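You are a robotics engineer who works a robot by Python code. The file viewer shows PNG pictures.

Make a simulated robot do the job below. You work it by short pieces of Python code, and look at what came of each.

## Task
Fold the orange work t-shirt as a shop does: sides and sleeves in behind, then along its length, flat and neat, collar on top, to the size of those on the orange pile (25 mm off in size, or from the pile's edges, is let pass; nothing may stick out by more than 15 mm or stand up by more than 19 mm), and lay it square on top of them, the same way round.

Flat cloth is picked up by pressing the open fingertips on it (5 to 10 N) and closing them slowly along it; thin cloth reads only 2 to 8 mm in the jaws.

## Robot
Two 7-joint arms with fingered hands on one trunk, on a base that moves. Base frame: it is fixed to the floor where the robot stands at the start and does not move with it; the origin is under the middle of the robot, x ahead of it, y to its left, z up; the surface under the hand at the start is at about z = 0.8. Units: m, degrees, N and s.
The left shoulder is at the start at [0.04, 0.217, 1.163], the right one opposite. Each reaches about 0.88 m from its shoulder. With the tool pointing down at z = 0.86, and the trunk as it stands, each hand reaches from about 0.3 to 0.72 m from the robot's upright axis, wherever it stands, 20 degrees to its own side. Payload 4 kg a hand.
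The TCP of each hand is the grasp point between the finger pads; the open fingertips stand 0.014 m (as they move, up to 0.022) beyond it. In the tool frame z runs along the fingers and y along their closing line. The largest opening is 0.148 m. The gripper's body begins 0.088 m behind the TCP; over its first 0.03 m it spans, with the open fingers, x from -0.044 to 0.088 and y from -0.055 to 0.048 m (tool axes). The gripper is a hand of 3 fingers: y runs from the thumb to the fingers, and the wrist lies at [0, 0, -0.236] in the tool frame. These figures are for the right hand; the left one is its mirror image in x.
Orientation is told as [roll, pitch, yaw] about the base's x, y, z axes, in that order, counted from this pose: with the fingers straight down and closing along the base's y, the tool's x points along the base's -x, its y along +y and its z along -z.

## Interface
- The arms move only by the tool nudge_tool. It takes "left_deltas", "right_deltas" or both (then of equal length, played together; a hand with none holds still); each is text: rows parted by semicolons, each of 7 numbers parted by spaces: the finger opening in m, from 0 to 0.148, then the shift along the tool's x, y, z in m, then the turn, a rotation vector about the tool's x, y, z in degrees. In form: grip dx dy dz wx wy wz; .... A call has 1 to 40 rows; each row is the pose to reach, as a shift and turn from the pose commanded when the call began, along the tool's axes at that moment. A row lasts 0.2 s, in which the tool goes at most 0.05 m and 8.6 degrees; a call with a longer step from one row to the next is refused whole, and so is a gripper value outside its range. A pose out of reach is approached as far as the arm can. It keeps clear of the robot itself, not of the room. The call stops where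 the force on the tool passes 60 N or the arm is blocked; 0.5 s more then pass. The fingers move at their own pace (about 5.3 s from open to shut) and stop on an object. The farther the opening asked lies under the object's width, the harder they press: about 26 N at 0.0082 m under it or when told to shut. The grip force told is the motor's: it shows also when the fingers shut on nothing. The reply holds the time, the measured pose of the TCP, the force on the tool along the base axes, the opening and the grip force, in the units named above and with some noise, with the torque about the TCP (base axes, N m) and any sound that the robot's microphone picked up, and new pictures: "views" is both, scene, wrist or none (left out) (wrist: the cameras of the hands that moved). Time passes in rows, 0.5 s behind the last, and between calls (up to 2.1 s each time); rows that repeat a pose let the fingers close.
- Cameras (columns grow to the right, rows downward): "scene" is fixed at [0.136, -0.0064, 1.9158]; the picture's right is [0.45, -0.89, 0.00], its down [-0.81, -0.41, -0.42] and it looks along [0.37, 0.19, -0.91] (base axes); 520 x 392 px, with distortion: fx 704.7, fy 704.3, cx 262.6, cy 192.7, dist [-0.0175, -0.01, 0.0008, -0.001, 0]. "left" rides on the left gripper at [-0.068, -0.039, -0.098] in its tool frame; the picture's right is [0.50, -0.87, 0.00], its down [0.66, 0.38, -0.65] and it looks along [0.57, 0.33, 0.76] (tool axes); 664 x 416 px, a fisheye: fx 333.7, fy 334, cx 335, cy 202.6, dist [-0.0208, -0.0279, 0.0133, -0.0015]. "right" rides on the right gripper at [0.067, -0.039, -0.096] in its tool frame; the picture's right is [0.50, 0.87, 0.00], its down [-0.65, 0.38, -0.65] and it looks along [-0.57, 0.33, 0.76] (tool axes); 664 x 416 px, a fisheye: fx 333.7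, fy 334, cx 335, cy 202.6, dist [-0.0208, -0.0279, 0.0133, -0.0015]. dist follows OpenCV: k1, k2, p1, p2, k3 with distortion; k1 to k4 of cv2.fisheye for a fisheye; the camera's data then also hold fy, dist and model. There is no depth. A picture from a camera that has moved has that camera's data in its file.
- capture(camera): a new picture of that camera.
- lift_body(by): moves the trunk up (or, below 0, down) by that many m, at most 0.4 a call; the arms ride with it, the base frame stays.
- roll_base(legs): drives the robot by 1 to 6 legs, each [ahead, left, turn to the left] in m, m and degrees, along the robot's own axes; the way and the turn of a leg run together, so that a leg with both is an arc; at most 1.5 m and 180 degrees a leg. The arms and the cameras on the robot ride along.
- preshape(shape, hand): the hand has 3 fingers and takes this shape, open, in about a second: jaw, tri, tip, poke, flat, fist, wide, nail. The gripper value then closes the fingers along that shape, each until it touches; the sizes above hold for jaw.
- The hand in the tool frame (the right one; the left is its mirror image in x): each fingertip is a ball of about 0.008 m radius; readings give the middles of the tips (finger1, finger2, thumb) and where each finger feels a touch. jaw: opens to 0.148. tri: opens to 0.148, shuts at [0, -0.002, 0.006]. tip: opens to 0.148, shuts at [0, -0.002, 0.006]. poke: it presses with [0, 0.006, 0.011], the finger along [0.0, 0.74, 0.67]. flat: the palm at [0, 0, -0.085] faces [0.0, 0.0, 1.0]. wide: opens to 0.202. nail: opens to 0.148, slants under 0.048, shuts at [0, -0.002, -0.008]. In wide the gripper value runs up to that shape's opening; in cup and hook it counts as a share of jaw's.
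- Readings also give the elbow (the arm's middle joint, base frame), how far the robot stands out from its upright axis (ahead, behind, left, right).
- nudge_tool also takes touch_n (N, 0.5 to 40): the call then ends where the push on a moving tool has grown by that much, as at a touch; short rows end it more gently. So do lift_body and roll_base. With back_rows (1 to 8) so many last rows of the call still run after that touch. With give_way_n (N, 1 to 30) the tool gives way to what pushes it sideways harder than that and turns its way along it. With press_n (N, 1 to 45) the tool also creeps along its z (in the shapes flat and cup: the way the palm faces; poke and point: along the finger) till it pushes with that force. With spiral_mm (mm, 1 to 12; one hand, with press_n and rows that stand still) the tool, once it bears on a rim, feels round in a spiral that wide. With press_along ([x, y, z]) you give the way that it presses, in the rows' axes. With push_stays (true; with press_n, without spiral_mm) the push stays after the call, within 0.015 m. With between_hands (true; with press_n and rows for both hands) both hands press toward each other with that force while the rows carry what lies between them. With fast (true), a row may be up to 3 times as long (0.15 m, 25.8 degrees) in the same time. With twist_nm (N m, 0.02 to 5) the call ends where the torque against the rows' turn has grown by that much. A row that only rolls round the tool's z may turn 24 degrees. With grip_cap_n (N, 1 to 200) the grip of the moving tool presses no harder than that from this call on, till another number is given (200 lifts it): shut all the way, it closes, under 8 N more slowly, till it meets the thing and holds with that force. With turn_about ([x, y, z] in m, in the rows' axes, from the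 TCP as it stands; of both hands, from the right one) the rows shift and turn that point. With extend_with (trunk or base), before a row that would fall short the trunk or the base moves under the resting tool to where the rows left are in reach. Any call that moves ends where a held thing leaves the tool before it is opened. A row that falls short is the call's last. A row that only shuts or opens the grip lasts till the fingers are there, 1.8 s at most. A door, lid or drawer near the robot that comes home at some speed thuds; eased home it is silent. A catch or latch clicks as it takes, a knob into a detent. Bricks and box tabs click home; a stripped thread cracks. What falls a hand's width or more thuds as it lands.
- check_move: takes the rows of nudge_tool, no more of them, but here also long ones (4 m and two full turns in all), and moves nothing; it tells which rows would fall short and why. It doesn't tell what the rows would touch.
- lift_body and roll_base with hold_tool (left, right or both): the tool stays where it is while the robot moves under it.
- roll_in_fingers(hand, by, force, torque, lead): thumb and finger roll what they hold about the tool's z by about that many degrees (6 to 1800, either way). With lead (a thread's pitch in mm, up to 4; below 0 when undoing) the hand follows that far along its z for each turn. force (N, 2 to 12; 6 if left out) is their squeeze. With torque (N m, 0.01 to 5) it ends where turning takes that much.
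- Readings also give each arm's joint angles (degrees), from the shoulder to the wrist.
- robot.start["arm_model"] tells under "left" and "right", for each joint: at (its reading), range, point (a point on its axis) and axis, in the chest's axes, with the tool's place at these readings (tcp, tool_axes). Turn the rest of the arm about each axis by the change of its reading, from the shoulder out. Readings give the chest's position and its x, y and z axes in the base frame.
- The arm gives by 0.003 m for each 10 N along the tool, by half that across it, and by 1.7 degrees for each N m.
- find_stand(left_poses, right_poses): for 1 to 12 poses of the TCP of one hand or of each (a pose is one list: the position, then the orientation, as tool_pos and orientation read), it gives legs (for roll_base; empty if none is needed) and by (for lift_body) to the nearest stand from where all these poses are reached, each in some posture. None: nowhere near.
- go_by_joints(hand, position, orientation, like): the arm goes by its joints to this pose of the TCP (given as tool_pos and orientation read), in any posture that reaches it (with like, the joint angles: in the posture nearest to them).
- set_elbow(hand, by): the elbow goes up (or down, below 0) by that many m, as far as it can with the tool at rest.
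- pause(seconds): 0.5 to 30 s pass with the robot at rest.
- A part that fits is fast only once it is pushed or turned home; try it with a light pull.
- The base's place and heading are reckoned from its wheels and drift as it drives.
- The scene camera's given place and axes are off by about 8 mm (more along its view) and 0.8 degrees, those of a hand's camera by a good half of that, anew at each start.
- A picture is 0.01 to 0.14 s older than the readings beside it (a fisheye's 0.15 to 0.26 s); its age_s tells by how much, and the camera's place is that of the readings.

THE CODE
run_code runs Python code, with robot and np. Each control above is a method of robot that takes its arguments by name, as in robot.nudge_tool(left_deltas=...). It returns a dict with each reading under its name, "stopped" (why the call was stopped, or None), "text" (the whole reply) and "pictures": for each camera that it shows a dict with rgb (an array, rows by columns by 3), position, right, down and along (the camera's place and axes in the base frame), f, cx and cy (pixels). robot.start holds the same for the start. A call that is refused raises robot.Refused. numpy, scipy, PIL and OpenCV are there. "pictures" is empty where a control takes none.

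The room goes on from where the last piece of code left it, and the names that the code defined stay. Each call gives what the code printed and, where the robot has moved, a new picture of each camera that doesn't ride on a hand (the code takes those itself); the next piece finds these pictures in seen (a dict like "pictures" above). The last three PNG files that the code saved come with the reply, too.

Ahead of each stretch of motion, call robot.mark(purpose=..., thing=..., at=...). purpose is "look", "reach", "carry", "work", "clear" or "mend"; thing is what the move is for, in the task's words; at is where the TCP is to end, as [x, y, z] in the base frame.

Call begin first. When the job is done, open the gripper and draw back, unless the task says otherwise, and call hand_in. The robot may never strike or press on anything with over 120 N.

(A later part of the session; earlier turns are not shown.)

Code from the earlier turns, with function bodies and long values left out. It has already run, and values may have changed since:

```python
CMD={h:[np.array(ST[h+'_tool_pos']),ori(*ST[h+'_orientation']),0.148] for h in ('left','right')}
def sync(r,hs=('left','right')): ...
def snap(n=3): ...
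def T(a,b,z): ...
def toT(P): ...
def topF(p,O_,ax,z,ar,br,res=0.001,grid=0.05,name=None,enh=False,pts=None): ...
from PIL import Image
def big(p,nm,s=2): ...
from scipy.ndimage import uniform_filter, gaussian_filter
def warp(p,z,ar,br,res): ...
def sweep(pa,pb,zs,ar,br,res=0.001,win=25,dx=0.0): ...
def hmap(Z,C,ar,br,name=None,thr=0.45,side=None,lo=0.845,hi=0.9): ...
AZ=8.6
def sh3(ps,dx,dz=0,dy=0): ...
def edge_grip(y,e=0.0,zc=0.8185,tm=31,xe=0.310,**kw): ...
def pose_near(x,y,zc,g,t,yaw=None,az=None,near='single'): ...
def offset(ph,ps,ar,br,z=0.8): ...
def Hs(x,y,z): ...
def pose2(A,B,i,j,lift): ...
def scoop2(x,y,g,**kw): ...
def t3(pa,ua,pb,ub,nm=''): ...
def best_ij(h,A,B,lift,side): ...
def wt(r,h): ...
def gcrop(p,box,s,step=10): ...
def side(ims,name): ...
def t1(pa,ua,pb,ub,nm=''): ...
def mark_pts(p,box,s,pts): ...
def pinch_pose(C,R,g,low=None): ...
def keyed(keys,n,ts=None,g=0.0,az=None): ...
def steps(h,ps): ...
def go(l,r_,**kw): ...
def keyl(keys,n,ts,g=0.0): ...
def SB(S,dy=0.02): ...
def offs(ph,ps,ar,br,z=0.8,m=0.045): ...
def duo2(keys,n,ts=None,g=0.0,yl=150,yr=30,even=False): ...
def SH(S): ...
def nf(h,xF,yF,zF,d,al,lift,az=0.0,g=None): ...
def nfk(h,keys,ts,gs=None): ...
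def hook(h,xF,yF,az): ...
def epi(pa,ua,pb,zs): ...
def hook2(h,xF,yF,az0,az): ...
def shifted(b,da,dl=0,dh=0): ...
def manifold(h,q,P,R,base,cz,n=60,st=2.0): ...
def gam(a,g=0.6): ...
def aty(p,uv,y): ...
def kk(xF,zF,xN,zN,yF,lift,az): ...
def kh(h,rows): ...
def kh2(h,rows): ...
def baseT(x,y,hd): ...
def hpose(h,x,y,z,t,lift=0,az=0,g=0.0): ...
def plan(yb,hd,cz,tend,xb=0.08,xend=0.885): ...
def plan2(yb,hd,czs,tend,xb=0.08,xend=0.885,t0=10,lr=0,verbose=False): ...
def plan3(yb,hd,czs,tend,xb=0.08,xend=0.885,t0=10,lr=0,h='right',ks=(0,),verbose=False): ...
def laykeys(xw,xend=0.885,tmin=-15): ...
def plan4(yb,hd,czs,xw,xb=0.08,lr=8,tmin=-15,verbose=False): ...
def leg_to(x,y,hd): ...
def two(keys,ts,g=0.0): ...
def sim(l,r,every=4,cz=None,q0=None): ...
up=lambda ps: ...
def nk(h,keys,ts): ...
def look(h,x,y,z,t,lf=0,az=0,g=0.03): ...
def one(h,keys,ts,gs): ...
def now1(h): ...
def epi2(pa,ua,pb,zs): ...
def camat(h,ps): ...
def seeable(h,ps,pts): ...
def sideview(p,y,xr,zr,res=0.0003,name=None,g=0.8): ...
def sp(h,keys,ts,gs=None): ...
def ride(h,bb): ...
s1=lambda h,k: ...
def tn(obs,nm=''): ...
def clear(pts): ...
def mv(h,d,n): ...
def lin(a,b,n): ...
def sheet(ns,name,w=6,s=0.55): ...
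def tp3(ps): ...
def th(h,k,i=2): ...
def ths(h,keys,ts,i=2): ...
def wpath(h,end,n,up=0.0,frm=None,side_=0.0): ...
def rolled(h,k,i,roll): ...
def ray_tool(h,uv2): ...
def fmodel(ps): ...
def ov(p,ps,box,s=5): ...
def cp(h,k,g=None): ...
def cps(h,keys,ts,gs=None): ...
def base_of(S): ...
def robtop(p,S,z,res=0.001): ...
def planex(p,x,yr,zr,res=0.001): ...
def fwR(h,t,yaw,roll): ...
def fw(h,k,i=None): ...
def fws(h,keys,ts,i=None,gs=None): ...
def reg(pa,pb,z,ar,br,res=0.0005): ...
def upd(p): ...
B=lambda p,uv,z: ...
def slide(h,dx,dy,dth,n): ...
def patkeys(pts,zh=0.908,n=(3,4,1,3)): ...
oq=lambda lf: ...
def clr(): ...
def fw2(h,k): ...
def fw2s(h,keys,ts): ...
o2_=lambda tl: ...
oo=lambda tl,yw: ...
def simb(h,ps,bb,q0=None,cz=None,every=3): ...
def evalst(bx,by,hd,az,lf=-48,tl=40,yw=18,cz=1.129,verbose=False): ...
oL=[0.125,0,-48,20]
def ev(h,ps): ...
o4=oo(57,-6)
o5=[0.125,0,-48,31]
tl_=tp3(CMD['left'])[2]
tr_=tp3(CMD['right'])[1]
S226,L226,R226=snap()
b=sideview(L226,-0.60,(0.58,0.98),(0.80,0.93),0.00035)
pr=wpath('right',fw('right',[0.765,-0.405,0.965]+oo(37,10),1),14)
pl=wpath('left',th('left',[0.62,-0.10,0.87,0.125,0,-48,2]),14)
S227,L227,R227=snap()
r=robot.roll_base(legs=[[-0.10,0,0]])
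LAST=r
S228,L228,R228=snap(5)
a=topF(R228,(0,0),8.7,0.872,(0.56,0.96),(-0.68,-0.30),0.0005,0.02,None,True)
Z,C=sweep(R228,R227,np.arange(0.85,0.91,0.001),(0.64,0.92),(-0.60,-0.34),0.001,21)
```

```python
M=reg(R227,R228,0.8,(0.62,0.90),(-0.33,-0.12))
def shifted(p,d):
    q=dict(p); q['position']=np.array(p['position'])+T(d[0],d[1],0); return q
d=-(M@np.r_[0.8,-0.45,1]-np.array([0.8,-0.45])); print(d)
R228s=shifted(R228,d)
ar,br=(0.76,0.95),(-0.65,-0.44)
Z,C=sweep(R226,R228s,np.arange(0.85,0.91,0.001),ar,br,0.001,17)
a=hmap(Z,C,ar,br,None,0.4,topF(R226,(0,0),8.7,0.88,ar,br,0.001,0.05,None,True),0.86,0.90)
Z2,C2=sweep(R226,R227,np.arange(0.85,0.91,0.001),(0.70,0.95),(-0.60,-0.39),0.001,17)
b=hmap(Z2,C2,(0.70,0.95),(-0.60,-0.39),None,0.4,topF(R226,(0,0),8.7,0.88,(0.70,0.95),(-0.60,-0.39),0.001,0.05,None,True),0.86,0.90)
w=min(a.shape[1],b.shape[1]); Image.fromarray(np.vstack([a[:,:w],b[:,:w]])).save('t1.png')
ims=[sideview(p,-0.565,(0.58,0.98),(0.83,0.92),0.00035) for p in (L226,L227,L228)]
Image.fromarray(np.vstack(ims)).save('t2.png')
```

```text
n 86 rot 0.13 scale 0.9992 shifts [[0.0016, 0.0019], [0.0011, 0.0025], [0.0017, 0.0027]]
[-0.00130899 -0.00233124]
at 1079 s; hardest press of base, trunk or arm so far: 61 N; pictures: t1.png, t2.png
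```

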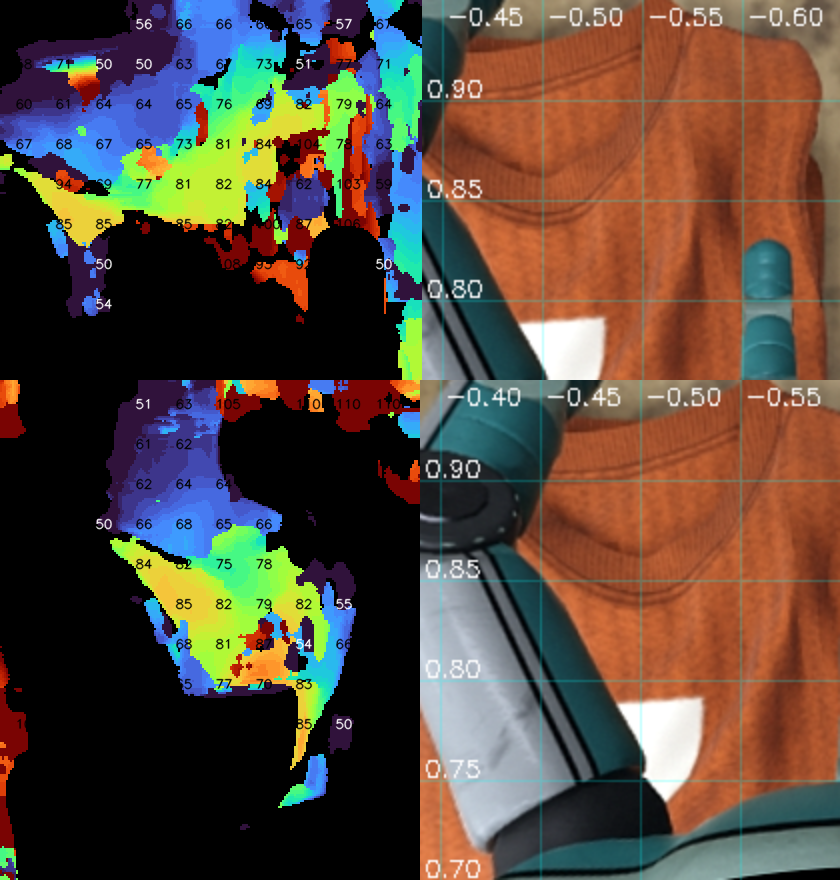

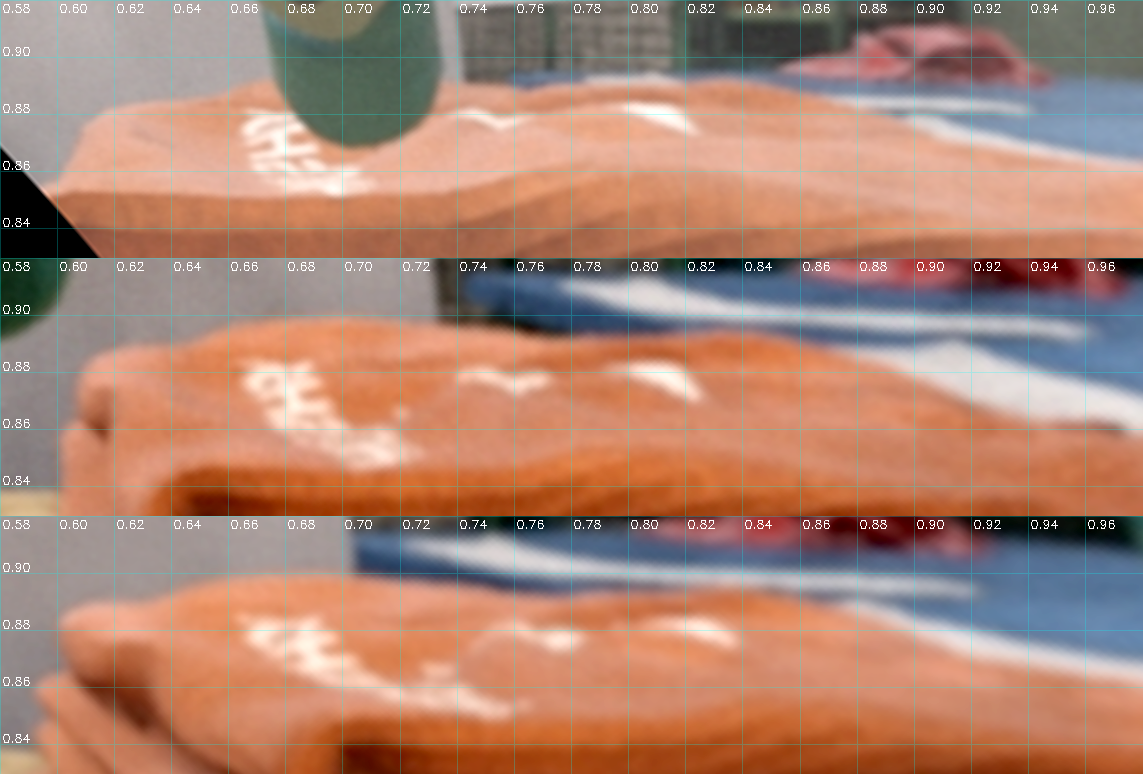

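```python
ar,br=(0.66,0.94),(-0.36,-0.18)
ims=[topF(p,(0,0),8.7,0.80,ar,br,0.0005,0.02,None,False) for p in (L226,L227,R227)]
ims=[np.clip((i.astype(float)-np.percentile(i,2))/(np.percentile(i,98)-np.percentile(i,2))*255,0,255).astype(np.uint8) for i in ims]
side(ims,'t1.png')
for p,n in ((L226,'L226'),(L227,'L227')):
    Z,C=sweep(p,R227,np.arange(0.785,0.815,0.0005),(0.72,0.90),(-0.335,-0.24),0.001,41)
    m=C>0.5; print(n,m.mean().round(2),np.percentile(Z[m],[25,50,75]) if m.any() else None)
a=sideview(L226,-0.357,(0.66,0.92),(0.79,0.91),0.0002,'t2.png')
```

```text
L226 0.93 [0.7965 0.7965 0.797 ]
L227 0.99 [0.798  0.7985 0.7985]
at 1079 s; hardest press of base, trunk or arm so far: 61 N; pictures: t1.png, t2.png
```

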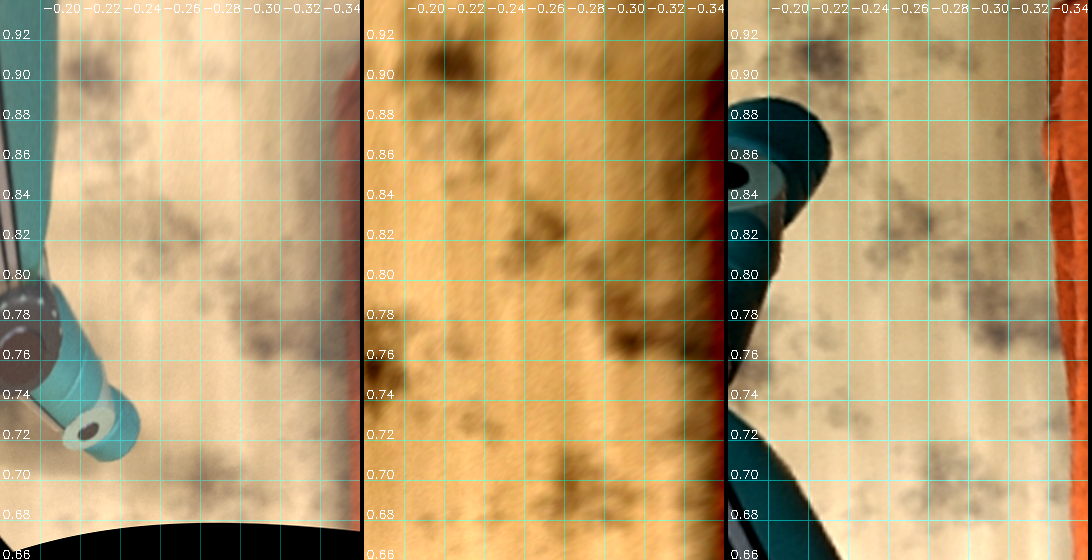

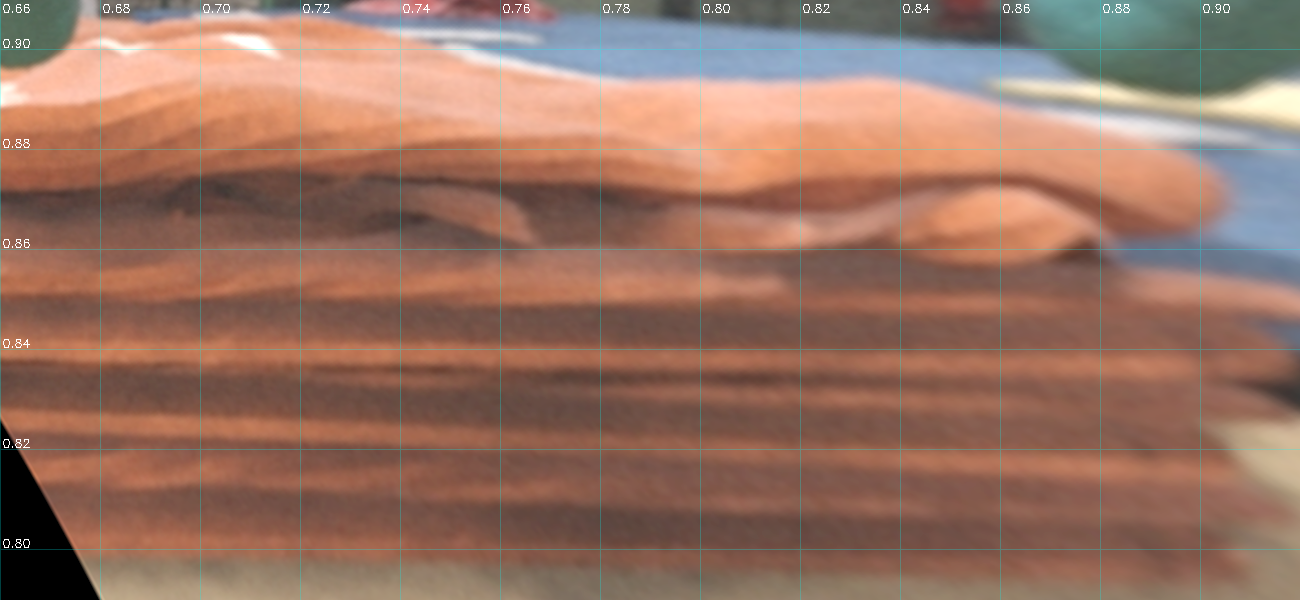

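```python
def sweepx(pa,pb,zs,ar,br,res=0.001,win=25,ax=0):
    sc=[]
    for z in zs:
        A,oa=warp(pa,z,ar,br,res); Bm,ob=warp(pb,z,ar,br,res)
        o=[0,0]; o[ax]=1
        A=gaussian_filter(A,1.3,order=o); Bm=gaussian_filter(Bm,1.3,order=o)
        s=np.percentile(np.abs(A[oa]),80)*1.5; A=np.clip(A,-s,s); Bm=np.clip(Bm,-s,s)
        A-=uniform_filter(A,win); Bm-=uniform_filter(Bm,win)
        c=uniform_filter(A*Bm,win)/np.sqrt(uniform_filter(A*A,win)*uniform_filter(Bm*Bm,win)+1e-14)
        c[uniform_filter((oa&ob).astype(float),win)<0.9]=-1; sc.append(c)
    sc=np.array(sc); return np.array(zs)[sc.argmax(0)],sc.max(0)
ar,br=(0.63,0.92),(-0.58,-0.30)
Z,C=sweepx(R228s,R227,np.arange(0.855,0.905,0.001),ar,br,0.001,21)
hmap(Z,C,ar,br,'t1.png',0.35,topF(R228s,(0,0),8.7,0.88,ar,br,0.001,0.05,None,True),0.86,0.90)
Zt,Ct=sweepx(R228s,R227,np.arange(0.785,0.815,0.001),(0.68,0.88),(-0.33,-0.26),0.001,31); print(np.percentile(Zt[Ct>0.4],[25,50,75]))
```

```text
[0.798 0.799 0.799]
at 1079 s; hardest press of base, trunk or arm so far: 61 N; pictures: t1.png
```

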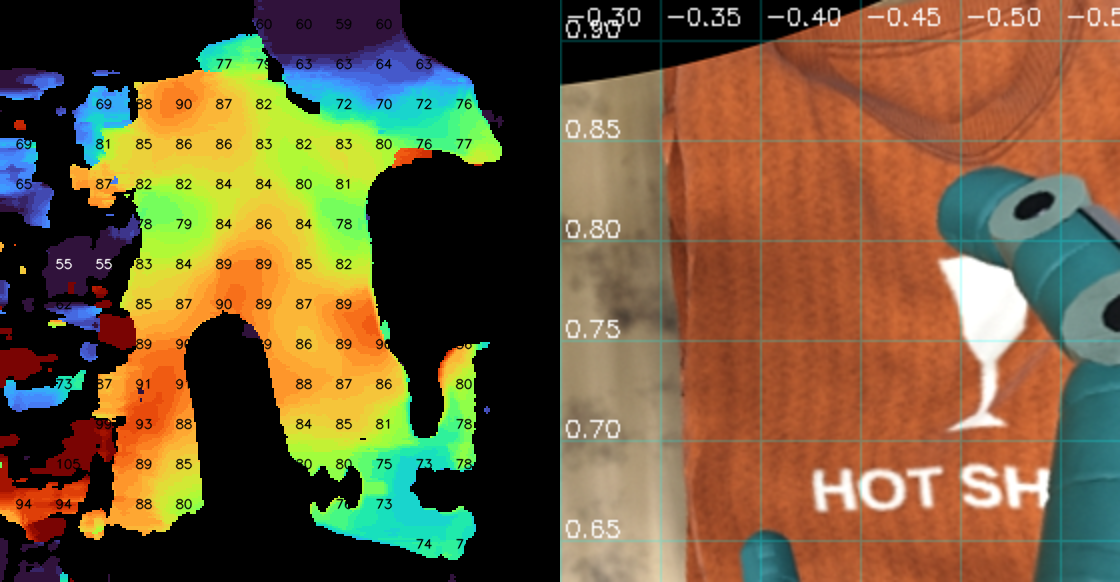

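```python
b0=np.array(LAST['robot x, y, heading']); cz=LAST['chest position'][2]; print(toT(np.r_[b0[:2],0]),b0[2]-AZ)
t0=list(tp3(CMD['right'])[1])+oo(37,10); print(np.round(t0,3))
oA=oo(44,12); oB=oo(45,10)
keys=[t0,[0.708,-0.370,0.912]+oA,[0.710,-0.376,0.872]+oA,[0.710,-0.376,0.872]+oA,[0.710,-0.377,0.908]+oA,[0.706,-0.50,0.92]+oA,[0.706,-0.626,0.908]+oB,[0.708,-0.621,0.871]+oB,[0.708,-0.621,0.871]+oB,[0.708,-0.620,0.905]+oB,[0.715,-0.59,0.925]+oo(50,2)]
pr=fws('right',keys,[0,5,9,10,13,18,23,27,28,31,36],1); print(ev('right',pr),steps('right',pr)); sim(None,pr,3)
if ev('right',pr)['cl']>=0.115 and ev('right',pr)['mg']>5:
    robot.mark(purpose='work',thing='orange t-shirt (pat the top flat)',at=[round(float(v),3) for v in pr[-1][0]])
    r=go(None,pr); print(clr())
    S229,L229,R229=snap(5); big(R229,'r',2); print(toT(np.array(R229['position'])).round(3))
```

```text
[-0.03286908 -0.29016689  0.        ] -6.3999999999999995
[ 6.68e-01 -3.94e-01  9.63e-01  1.25e-01  3.70e+01  1.00e+01  1.52e+02]
{'err': np.float64(0.0), 'mg': 23, 'j': 2, 'j4': 41, 'cl': 0.127} (np.float64(0.0337), np.float64(2.94))
right j4min 41.0 err 0.0 margin 23.0 j 2 clear 0.127 end [  97.   24. -106.   55. -115.   44.  -38.]
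[0.27, 0.286, 0.288, 0.288, 0.285, 0.232, 0.176, 0.131, 0.129, 0.132, 0.132, 0.136]
t 1087.1 stopped None
left [0.5367, -0.0509, 0.9274] [48.0, -0.2, -169.4] F [-2.0, 0.3, -0.8] gap 0.1288 gf 0.1 q [71.5, 58.4, -69.8, 91.6, -82.0, 76.8, 100.6]
   tips [[-0.0616, 0.0361, 0.007], [0.062, 0.0359, 0.0065], [-0.0002, -0.0727, 0.006]] elbow [0.243, 0.229, 1.072]
right [0.8353, -0.4653, 0.9833] [-29.1, 42.7, 151.2] F [-2.0, -2.4, 0.7] gap 0.1246 gf 0.0 q [97.5, 26.0, -105.8, 59.3, -118.3, 44.7, -35.3]
   tips [[0.0607, 0.0352, 0.0059], [-0.0612, 0.0351, 0.0047], [-0.0001, -0.0702, 0.0059]] elbow [0.406, -0.629, 1.1671]
base [0.0114, -0.2918, 2.2] chest [0.0198, -0.2908, 1.1295]
   right joints allow a turn about the tool's z of [240.0, -140.0]
   hardest press of base, trunk or arm so far 61 N
   stops so far 1
0.131
[ 0.732 -0.584  1.105]
at 1087 s; hardest press of base, trunk or arm so far: 61 N; pictures: scene, r.png
```

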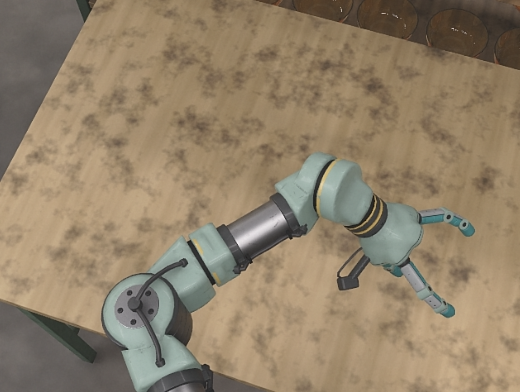

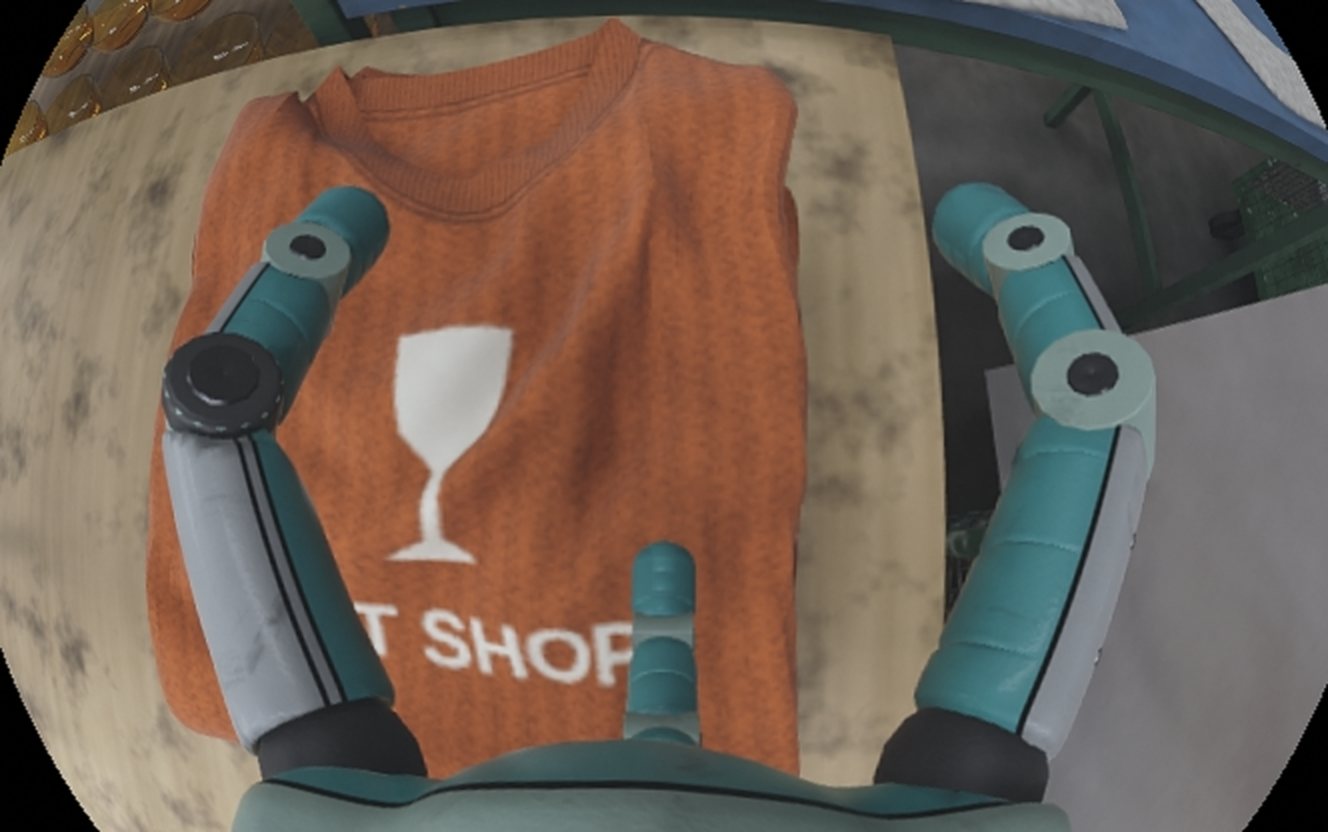

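```python
robot.mark(purpose='reach',thing='orange t-shirt (shoulder end)',at=[round(float(v),3) for v in CMD['right'][0]+np.array([0.097,0,0])])
r=robot.roll_base(legs=[[0.097,0,0]]); LAST=r; sync(r,['left','right']); print(r['stopped'],clr())
b0=np.array(LAST['robot x, y, heading']); cz=LAST['chest position'][2]; print(toT(np.r_[b0[:2],0]),b0[2]-AZ)
S230,L230,R230=snap(5); print(toT(np.array(R230['position'])).round(3))
M=reg(R230,R229,0.8,(0.72,0.98),(-0.73,-0.66)); d=-(M@np.r_[0.85,-0.66,1]-np.array([0.85,-0.66])); print(d)
R229s=shifted(R229,d)
ar,br=(0.70,0.97),(-0.72,-0.40)
Z,C=sweepx(R230,R229s,np.arange(0.855,0.905,0.001),ar,br,0.001,21)
hmap(Z,C,ar,br,'t1.png',0.35,topF(R229s,(0,0),8.7,0.88,ar,br,0.001,0.05,None,True),0.86,0.90)
Zt,Ct=sweepx(R230,R229s,np.arange(0.785,0.815,0.001),(0.75,0.95),(-0.72,-0.665),0.001,31); print(np.percentile(Zt[Ct>0.4],[25,50,75]))
a=topF(R229s,(0,0),8.7,0.878,(0.60,0.98),(-0.68,-0.32),0.0005,0.02,'t2.png',True)
```

```text
None 0.115
[ 0.06655722 -0.30416728  0.        ] -6.3999999999999995
[ 0.827 -0.595  1.106]
n 73 rot -0.31 scale 1.0008 shifts [[0.0015, 0.0008], [0.0024, -0.0007], [0.0008, -0.0009]]
[-0.00079955  0.00063602]
[0.799 0.799 0.8  ]
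at 1089 s; hardest press of base, trunk or arm so far: 61 N; pictures: scene, t1.png, t2.png
```

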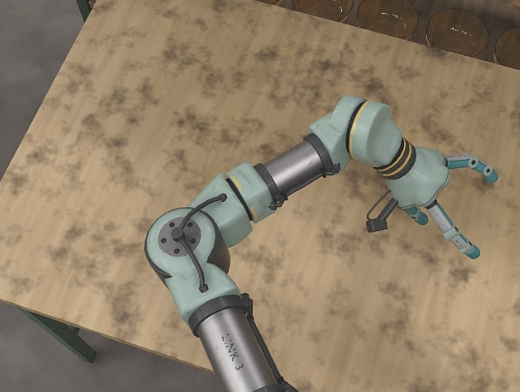

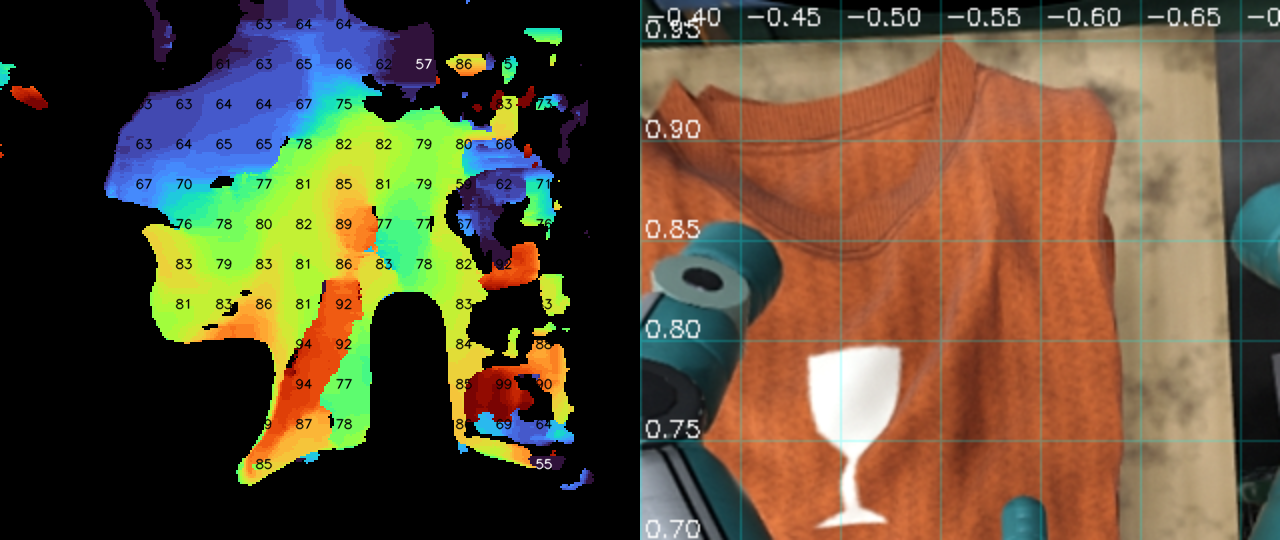

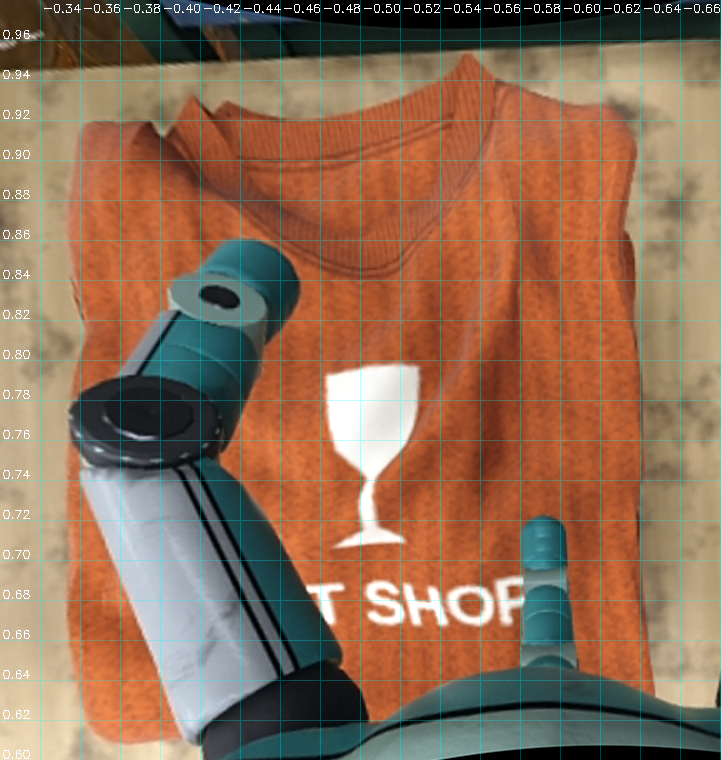

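```python
t0=list(tp3(CMD['right'])[1])+oo(50,2); print(np.round(t0,3))
P1=[(0.832,-0.572,0.871,oo(53,-3)),(0.782,-0.548,0.870,oo(45,4)),(0.760,-0.488,0.871,oo(42,8))]
k,ts=patkeys(P1,0.908,(4,4,1,3)); pr=fws('right',[t0]+k,[0]+ts,1); print(len(pr),ev('right',pr),steps('right',pr)); sim(None,pr,3)
P2=[(0.767,-0.413,0.872,oo(42,10)),(0.862,-0.392,0.873,oo(54,10))]
k2,ts2=patkeys(P2,0.908,(5,4,1,3)); k2+=[[0.79,-0.405,0.965]+oo(40,10)]; ts2+=[ts2[-1]+8]
pr2=fws('right',[k[-1]]+k2,[0]+ts2,1); print(len(pr2),ev('right',pr+pr2))
e=ev('right',pr+pr2)
if e['cl']>=0.113 and e['mg']>5:
    robot.mark(purpose='work',thing='orange t-shirt (pat the top flat)',at=[round(float(v),3) for v in pr2[-9][0]])
    r=go(None,pr,quiet=True); print(r['stopped'],clr())
    if not r['stopped']:
        r=go(None,pr2); print(clr())
    S231,L231,R231=snap(5); big(R231,'r',2); print(toT(np.array(R231['position'])).round(3))
    ims=[sideview(p,-0.565,(0.58,0.98),(0.83,0.92),0.00035) for p in (L227,L230,L231)]
    Image.fromarray(np.vstack(ims)).save('t2.png')
    a=topF(R231,(0,0),8.7,0.872,(0.60,1.0),(-0.68,-0.30),0.0005,0.02,'t1.png',True)
```

```text
[ 8.10e-01 -6.02e-01  9.26e-01  1.25e-01  5.00e+01  2.00e+00  1.52e+02]
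36 {'err': np.float64(0.0), 'mg': 33, 'j': 5, 'j4': 53, 'cl': 0.132} (np.float64(0.0229), np.float64(3.65))
right j4min 53.0 err 0.0 margin 33.0 j 5 clear 0.132 end [  99.   19. -109.   68. -120.   53.  -30.]
[0.132, 0.155, 0.157, 0.157, 0.151, 0.136, 0.137, 0.137, 0.139, 0.159, 0.16, 0.16]
34 {'err': np.float64(0.0), 'mg': 18, 'j': 2, 'j4': 27, 'cl': 0.132}
None 0.152
t 1104.4 stopped None
left [0.633, -0.0466, 0.9273] [48.0, -0.2, -169.4] F [-2.0, 0.5, -0.6] gap 0.1288 gf 0.1 q [71.5, 58.3, -69.9, 91.7, -82.1, 76.7, 100.7]
   tips [[-0.0616, 0.0361, 0.007], [0.062, 0.0359, 0.0065], [-0.0002, -0.0727, 0.006]] elbow [0.339, 0.233, 1.072]
right [0.889, -0.2616, 1.015] [-21.5, 34.6, 164.0] F [-1.5, -1.7, 0.4] gap 0.1249 gf 0.1 q [101.5, 3.6, -103.7, 46.8, -109.5, 61.8, -46.8]
   tips [[0.0607, 0.0352, 0.0059], [-0.0609, 0.0346, 0.0069], [-0.0001, -0.0702, 0.0059]] elbow [0.519, -0.484, 1.197]
base [0.1117, -0.2906, 2.2] chest [0.1164, -0.2864, 1.1297]
   right joints allow a turn about the tool's z of [230.0, -120.0]
   hardest press of base, trunk or arm so far 61 N
   stops so far 1
0.254
[ 0.837 -0.391  1.139]
at 1104 s; hardest press of base, trunk or arm so far: 61 N; pictures: scene, r.png, t2.png, t1.png
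```

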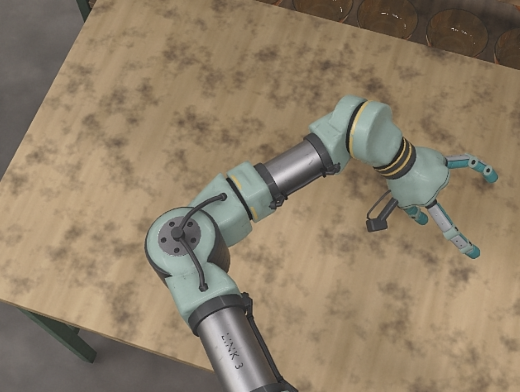

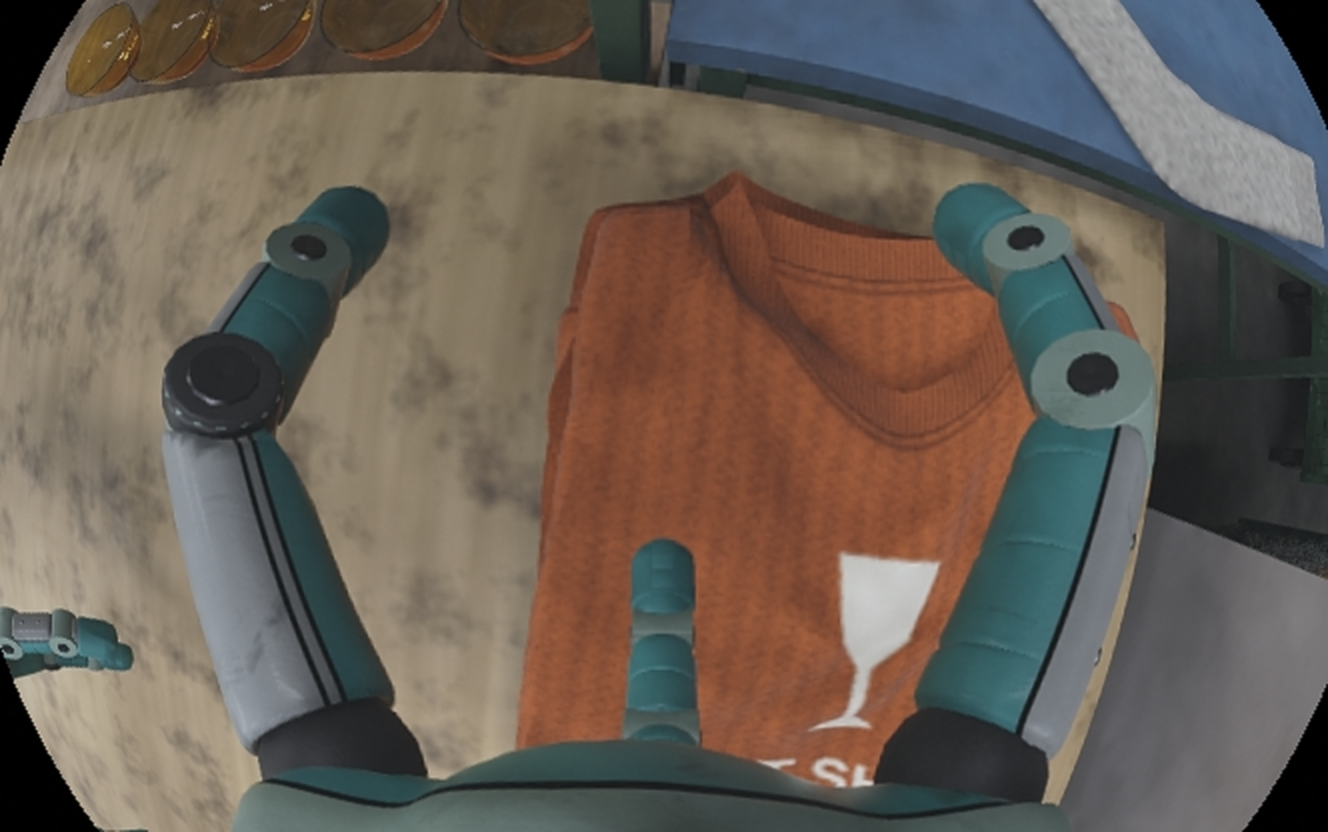

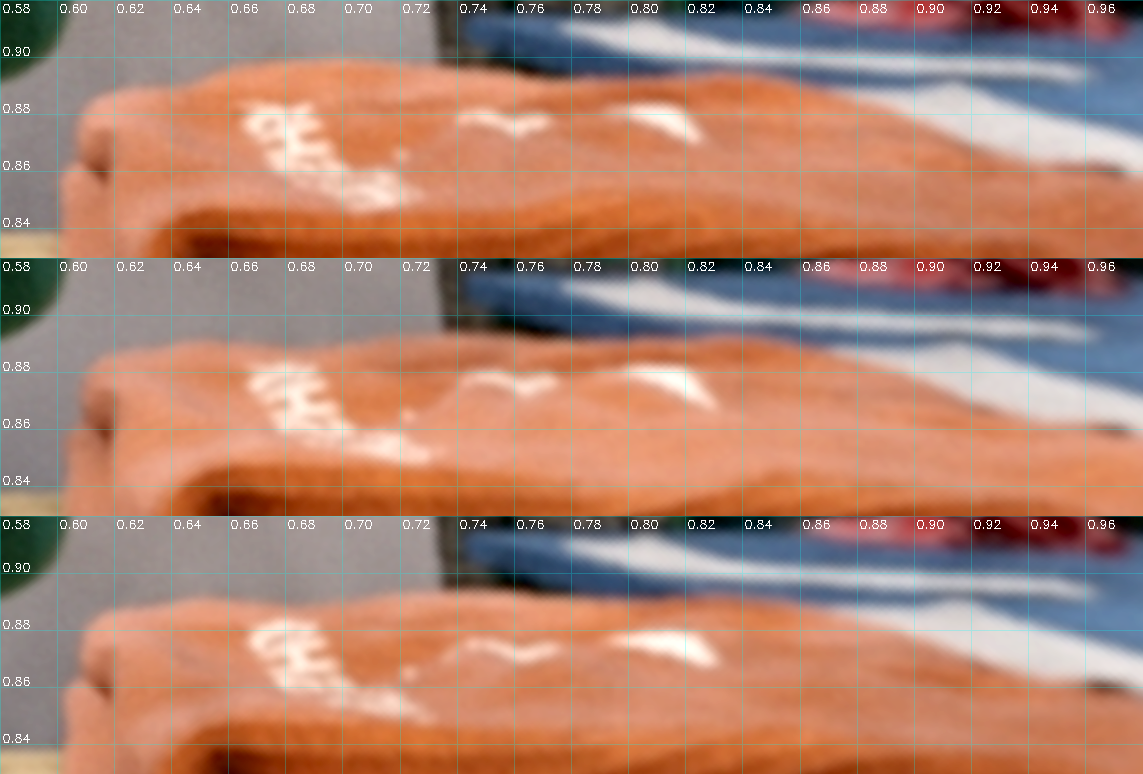

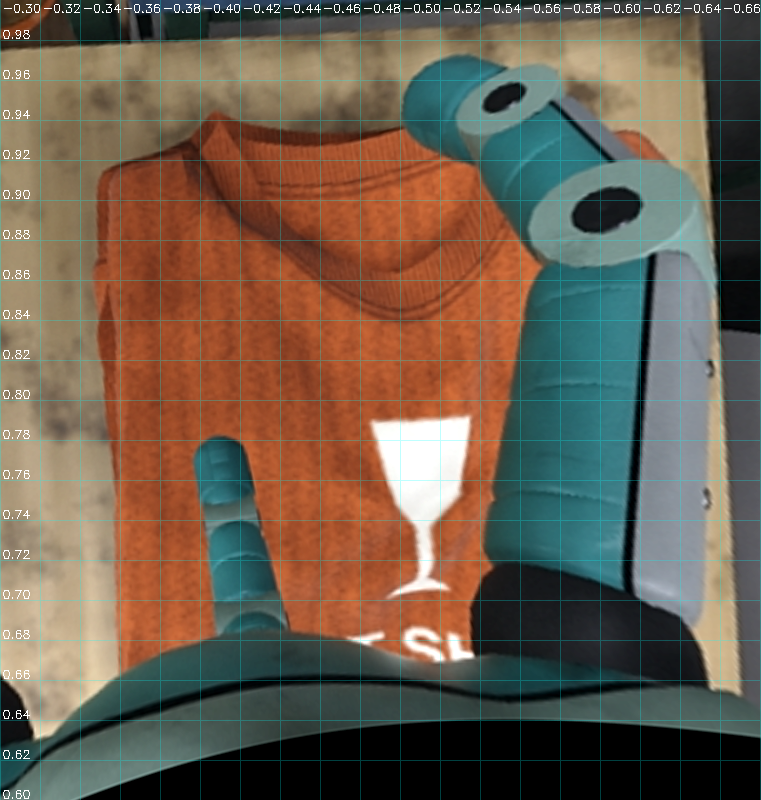

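```python
robot.mark(purpose='clear',thing='orange t-shirt',at=[round(float(v),3) for v in CMD['right'][0]+np.array([-0.11,0,0])])
r=robot.roll_base(legs=[[-0.11,0,0]]); LAST=r; sync(r,['left','right']); print(r['stopped'],clr())
S232,L232,R232=snap(5); big(R232,'r',2); print(toT(np.array(R232['position'])).round(3))
M=reg(R231,R232,0.8,(0.66,0.90),(-0.33,-0.12)); d=-(M@np.r_[0.8,-0.45,1]-np.array([0.8,-0.45])); print(d)
R232s=shifted(R232,d)
ar,br=(0.65,0.93),(-0.58,-0.30)
Z,C=sweepx(R232s,R231,np.arange(0.855,0.905,0.001),ar,br,0.001,21)
hmap(Z,C,ar,br,'t1.png',0.35,topF(R232s,(0,0),8.7,0.88,ar,br,0.001,0.05,None,True),0.86,0.90)
a=topF(R232s,(0,0),8.7,0.876,(0.58,0.96),(-0.68,-0.32),0.0006,0.02,None,True); b=topF(R228s,(0,0),8.7,0.876,(0.58,0.96),(-0.68,-0.32),0.0006,0.02,None,True); side([a,b],'t2.png')
```

```text
None 0.266
[ 0.728 -0.379  1.139]
n 73 rot 0.03 scale 1.0 shifts [[0.0031, 0.001], [0.003, 0.0012], [0.0032, 0.0012]]
[-0.00304052 -0.00113483]
at 1106 s; hardest press of base, trunk or arm so far: 61 N; pictures: scene, r.png, t1.png, t2.png
```

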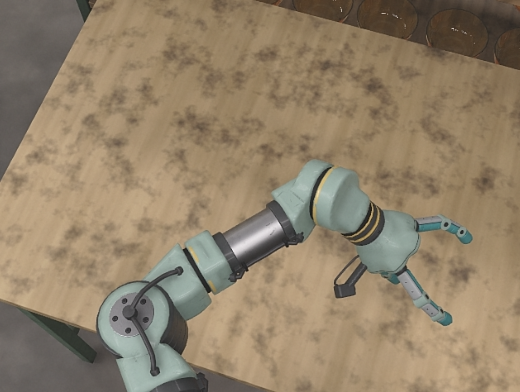

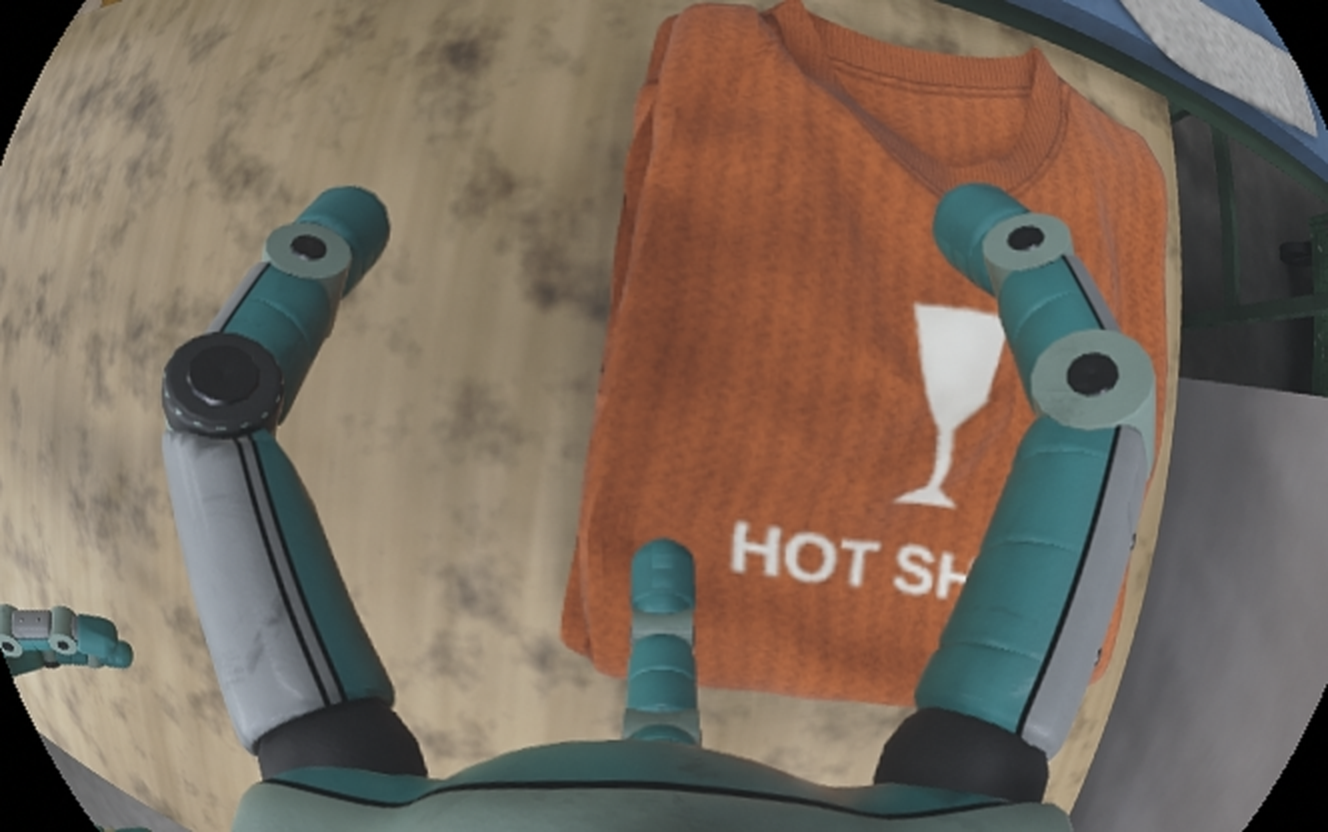

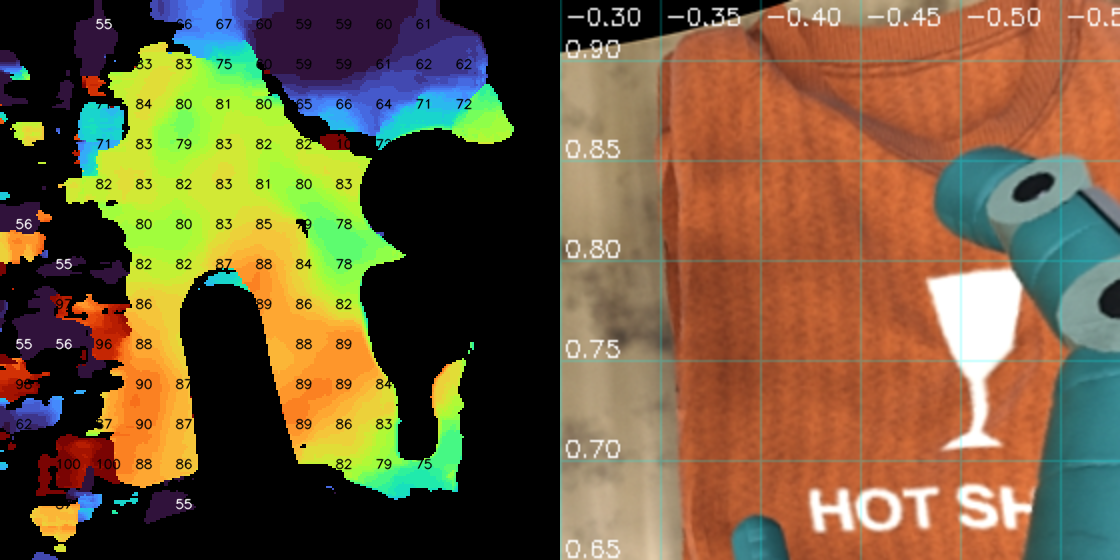

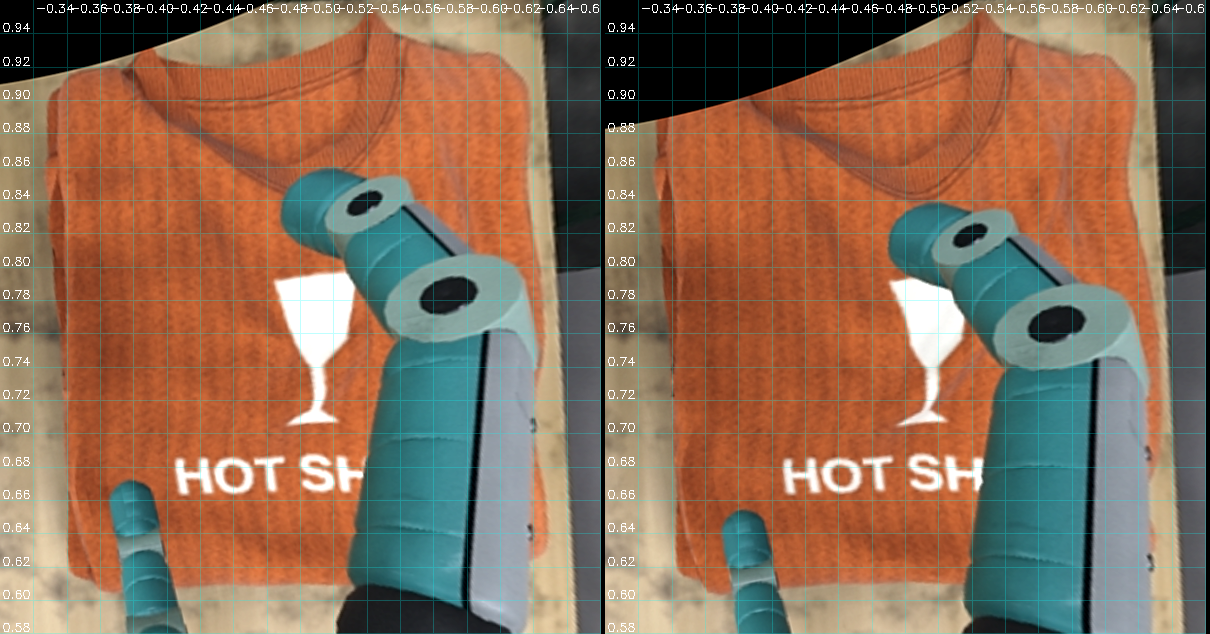

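```python
b0=np.array(LAST['robot x, y, heading']); cz=LAST['chest position'][2]
pr=wpath('right',fw('right',[0.53,-0.385,0.975]+oo(36,0),1),9); e=ev('right',pr); print(e,steps('right',pr))
if e['cl']>=0.13 and e['mg']>3:
    robot.mark(purpose='clear',thing='orange t-shirt',at=[round(float(v),3) for v in pr[-1][0]])
    r=go(None,pr); print(clr(),tp3(CMD['right']).round(3))
S233,L233,R233=snap(5); big(R233,'r',2); big(L233,'l',2)
```

```text
{'err': np.float64(0.0), 'mg': 27, 'j': 2, 'j4': 49, 'cl': 0.207} (np.float64(0.0205), np.float64(1.5))
t 1109.5 stopped None
left [0.524, -0.0515, 0.9274] [48.0, -0.2, -169.4] F [-2.1, 0.7, -0.6] gap 0.1288 gf 0.0 q [71.5, 58.3, -69.9, 91.6, -82.1, 76.8, 100.6]
   tips [[-0.0616, 0.0361, 0.007], [0.062, 0.0359, 0.0065], [-0.0002, -0.0727, 0.006]] elbow [0.231, 0.228, 1.072]
right [0.6336, -0.2899, 1.0216] [-18.7, 31.5, 155.4] F [-1.1, -2.1, 0.9] gap 0.1249 gf 0.3 q [114.2, 15.3, -110.1, 93.1, -124.6, 75.7, -6.2]
   tips [[0.0607, 0.0352, 0.0059], [-0.0609, 0.0346, 0.0069], [-0.0001, -0.0702, 0.0059]] elbow [0.384, -0.565, 1.268]
base [0.0036, -0.2928, 2.0] chest [0.0068, -0.2911, 1.1298]
   right joints allow a turn about the tool's z of [210.0, -170.0]
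   hardest press of base, trunk or arm so far 61 N
   stops so far 1
0.205 [[ 0.617 -0.442  1.038]
 [ 0.53  -0.385  0.975]
 [ 0.614 -0.32   1.036]]
at 1109 s; hardest press of base, trunk or arm so far: 61 N; pictures: scene, r.png, l.png
```

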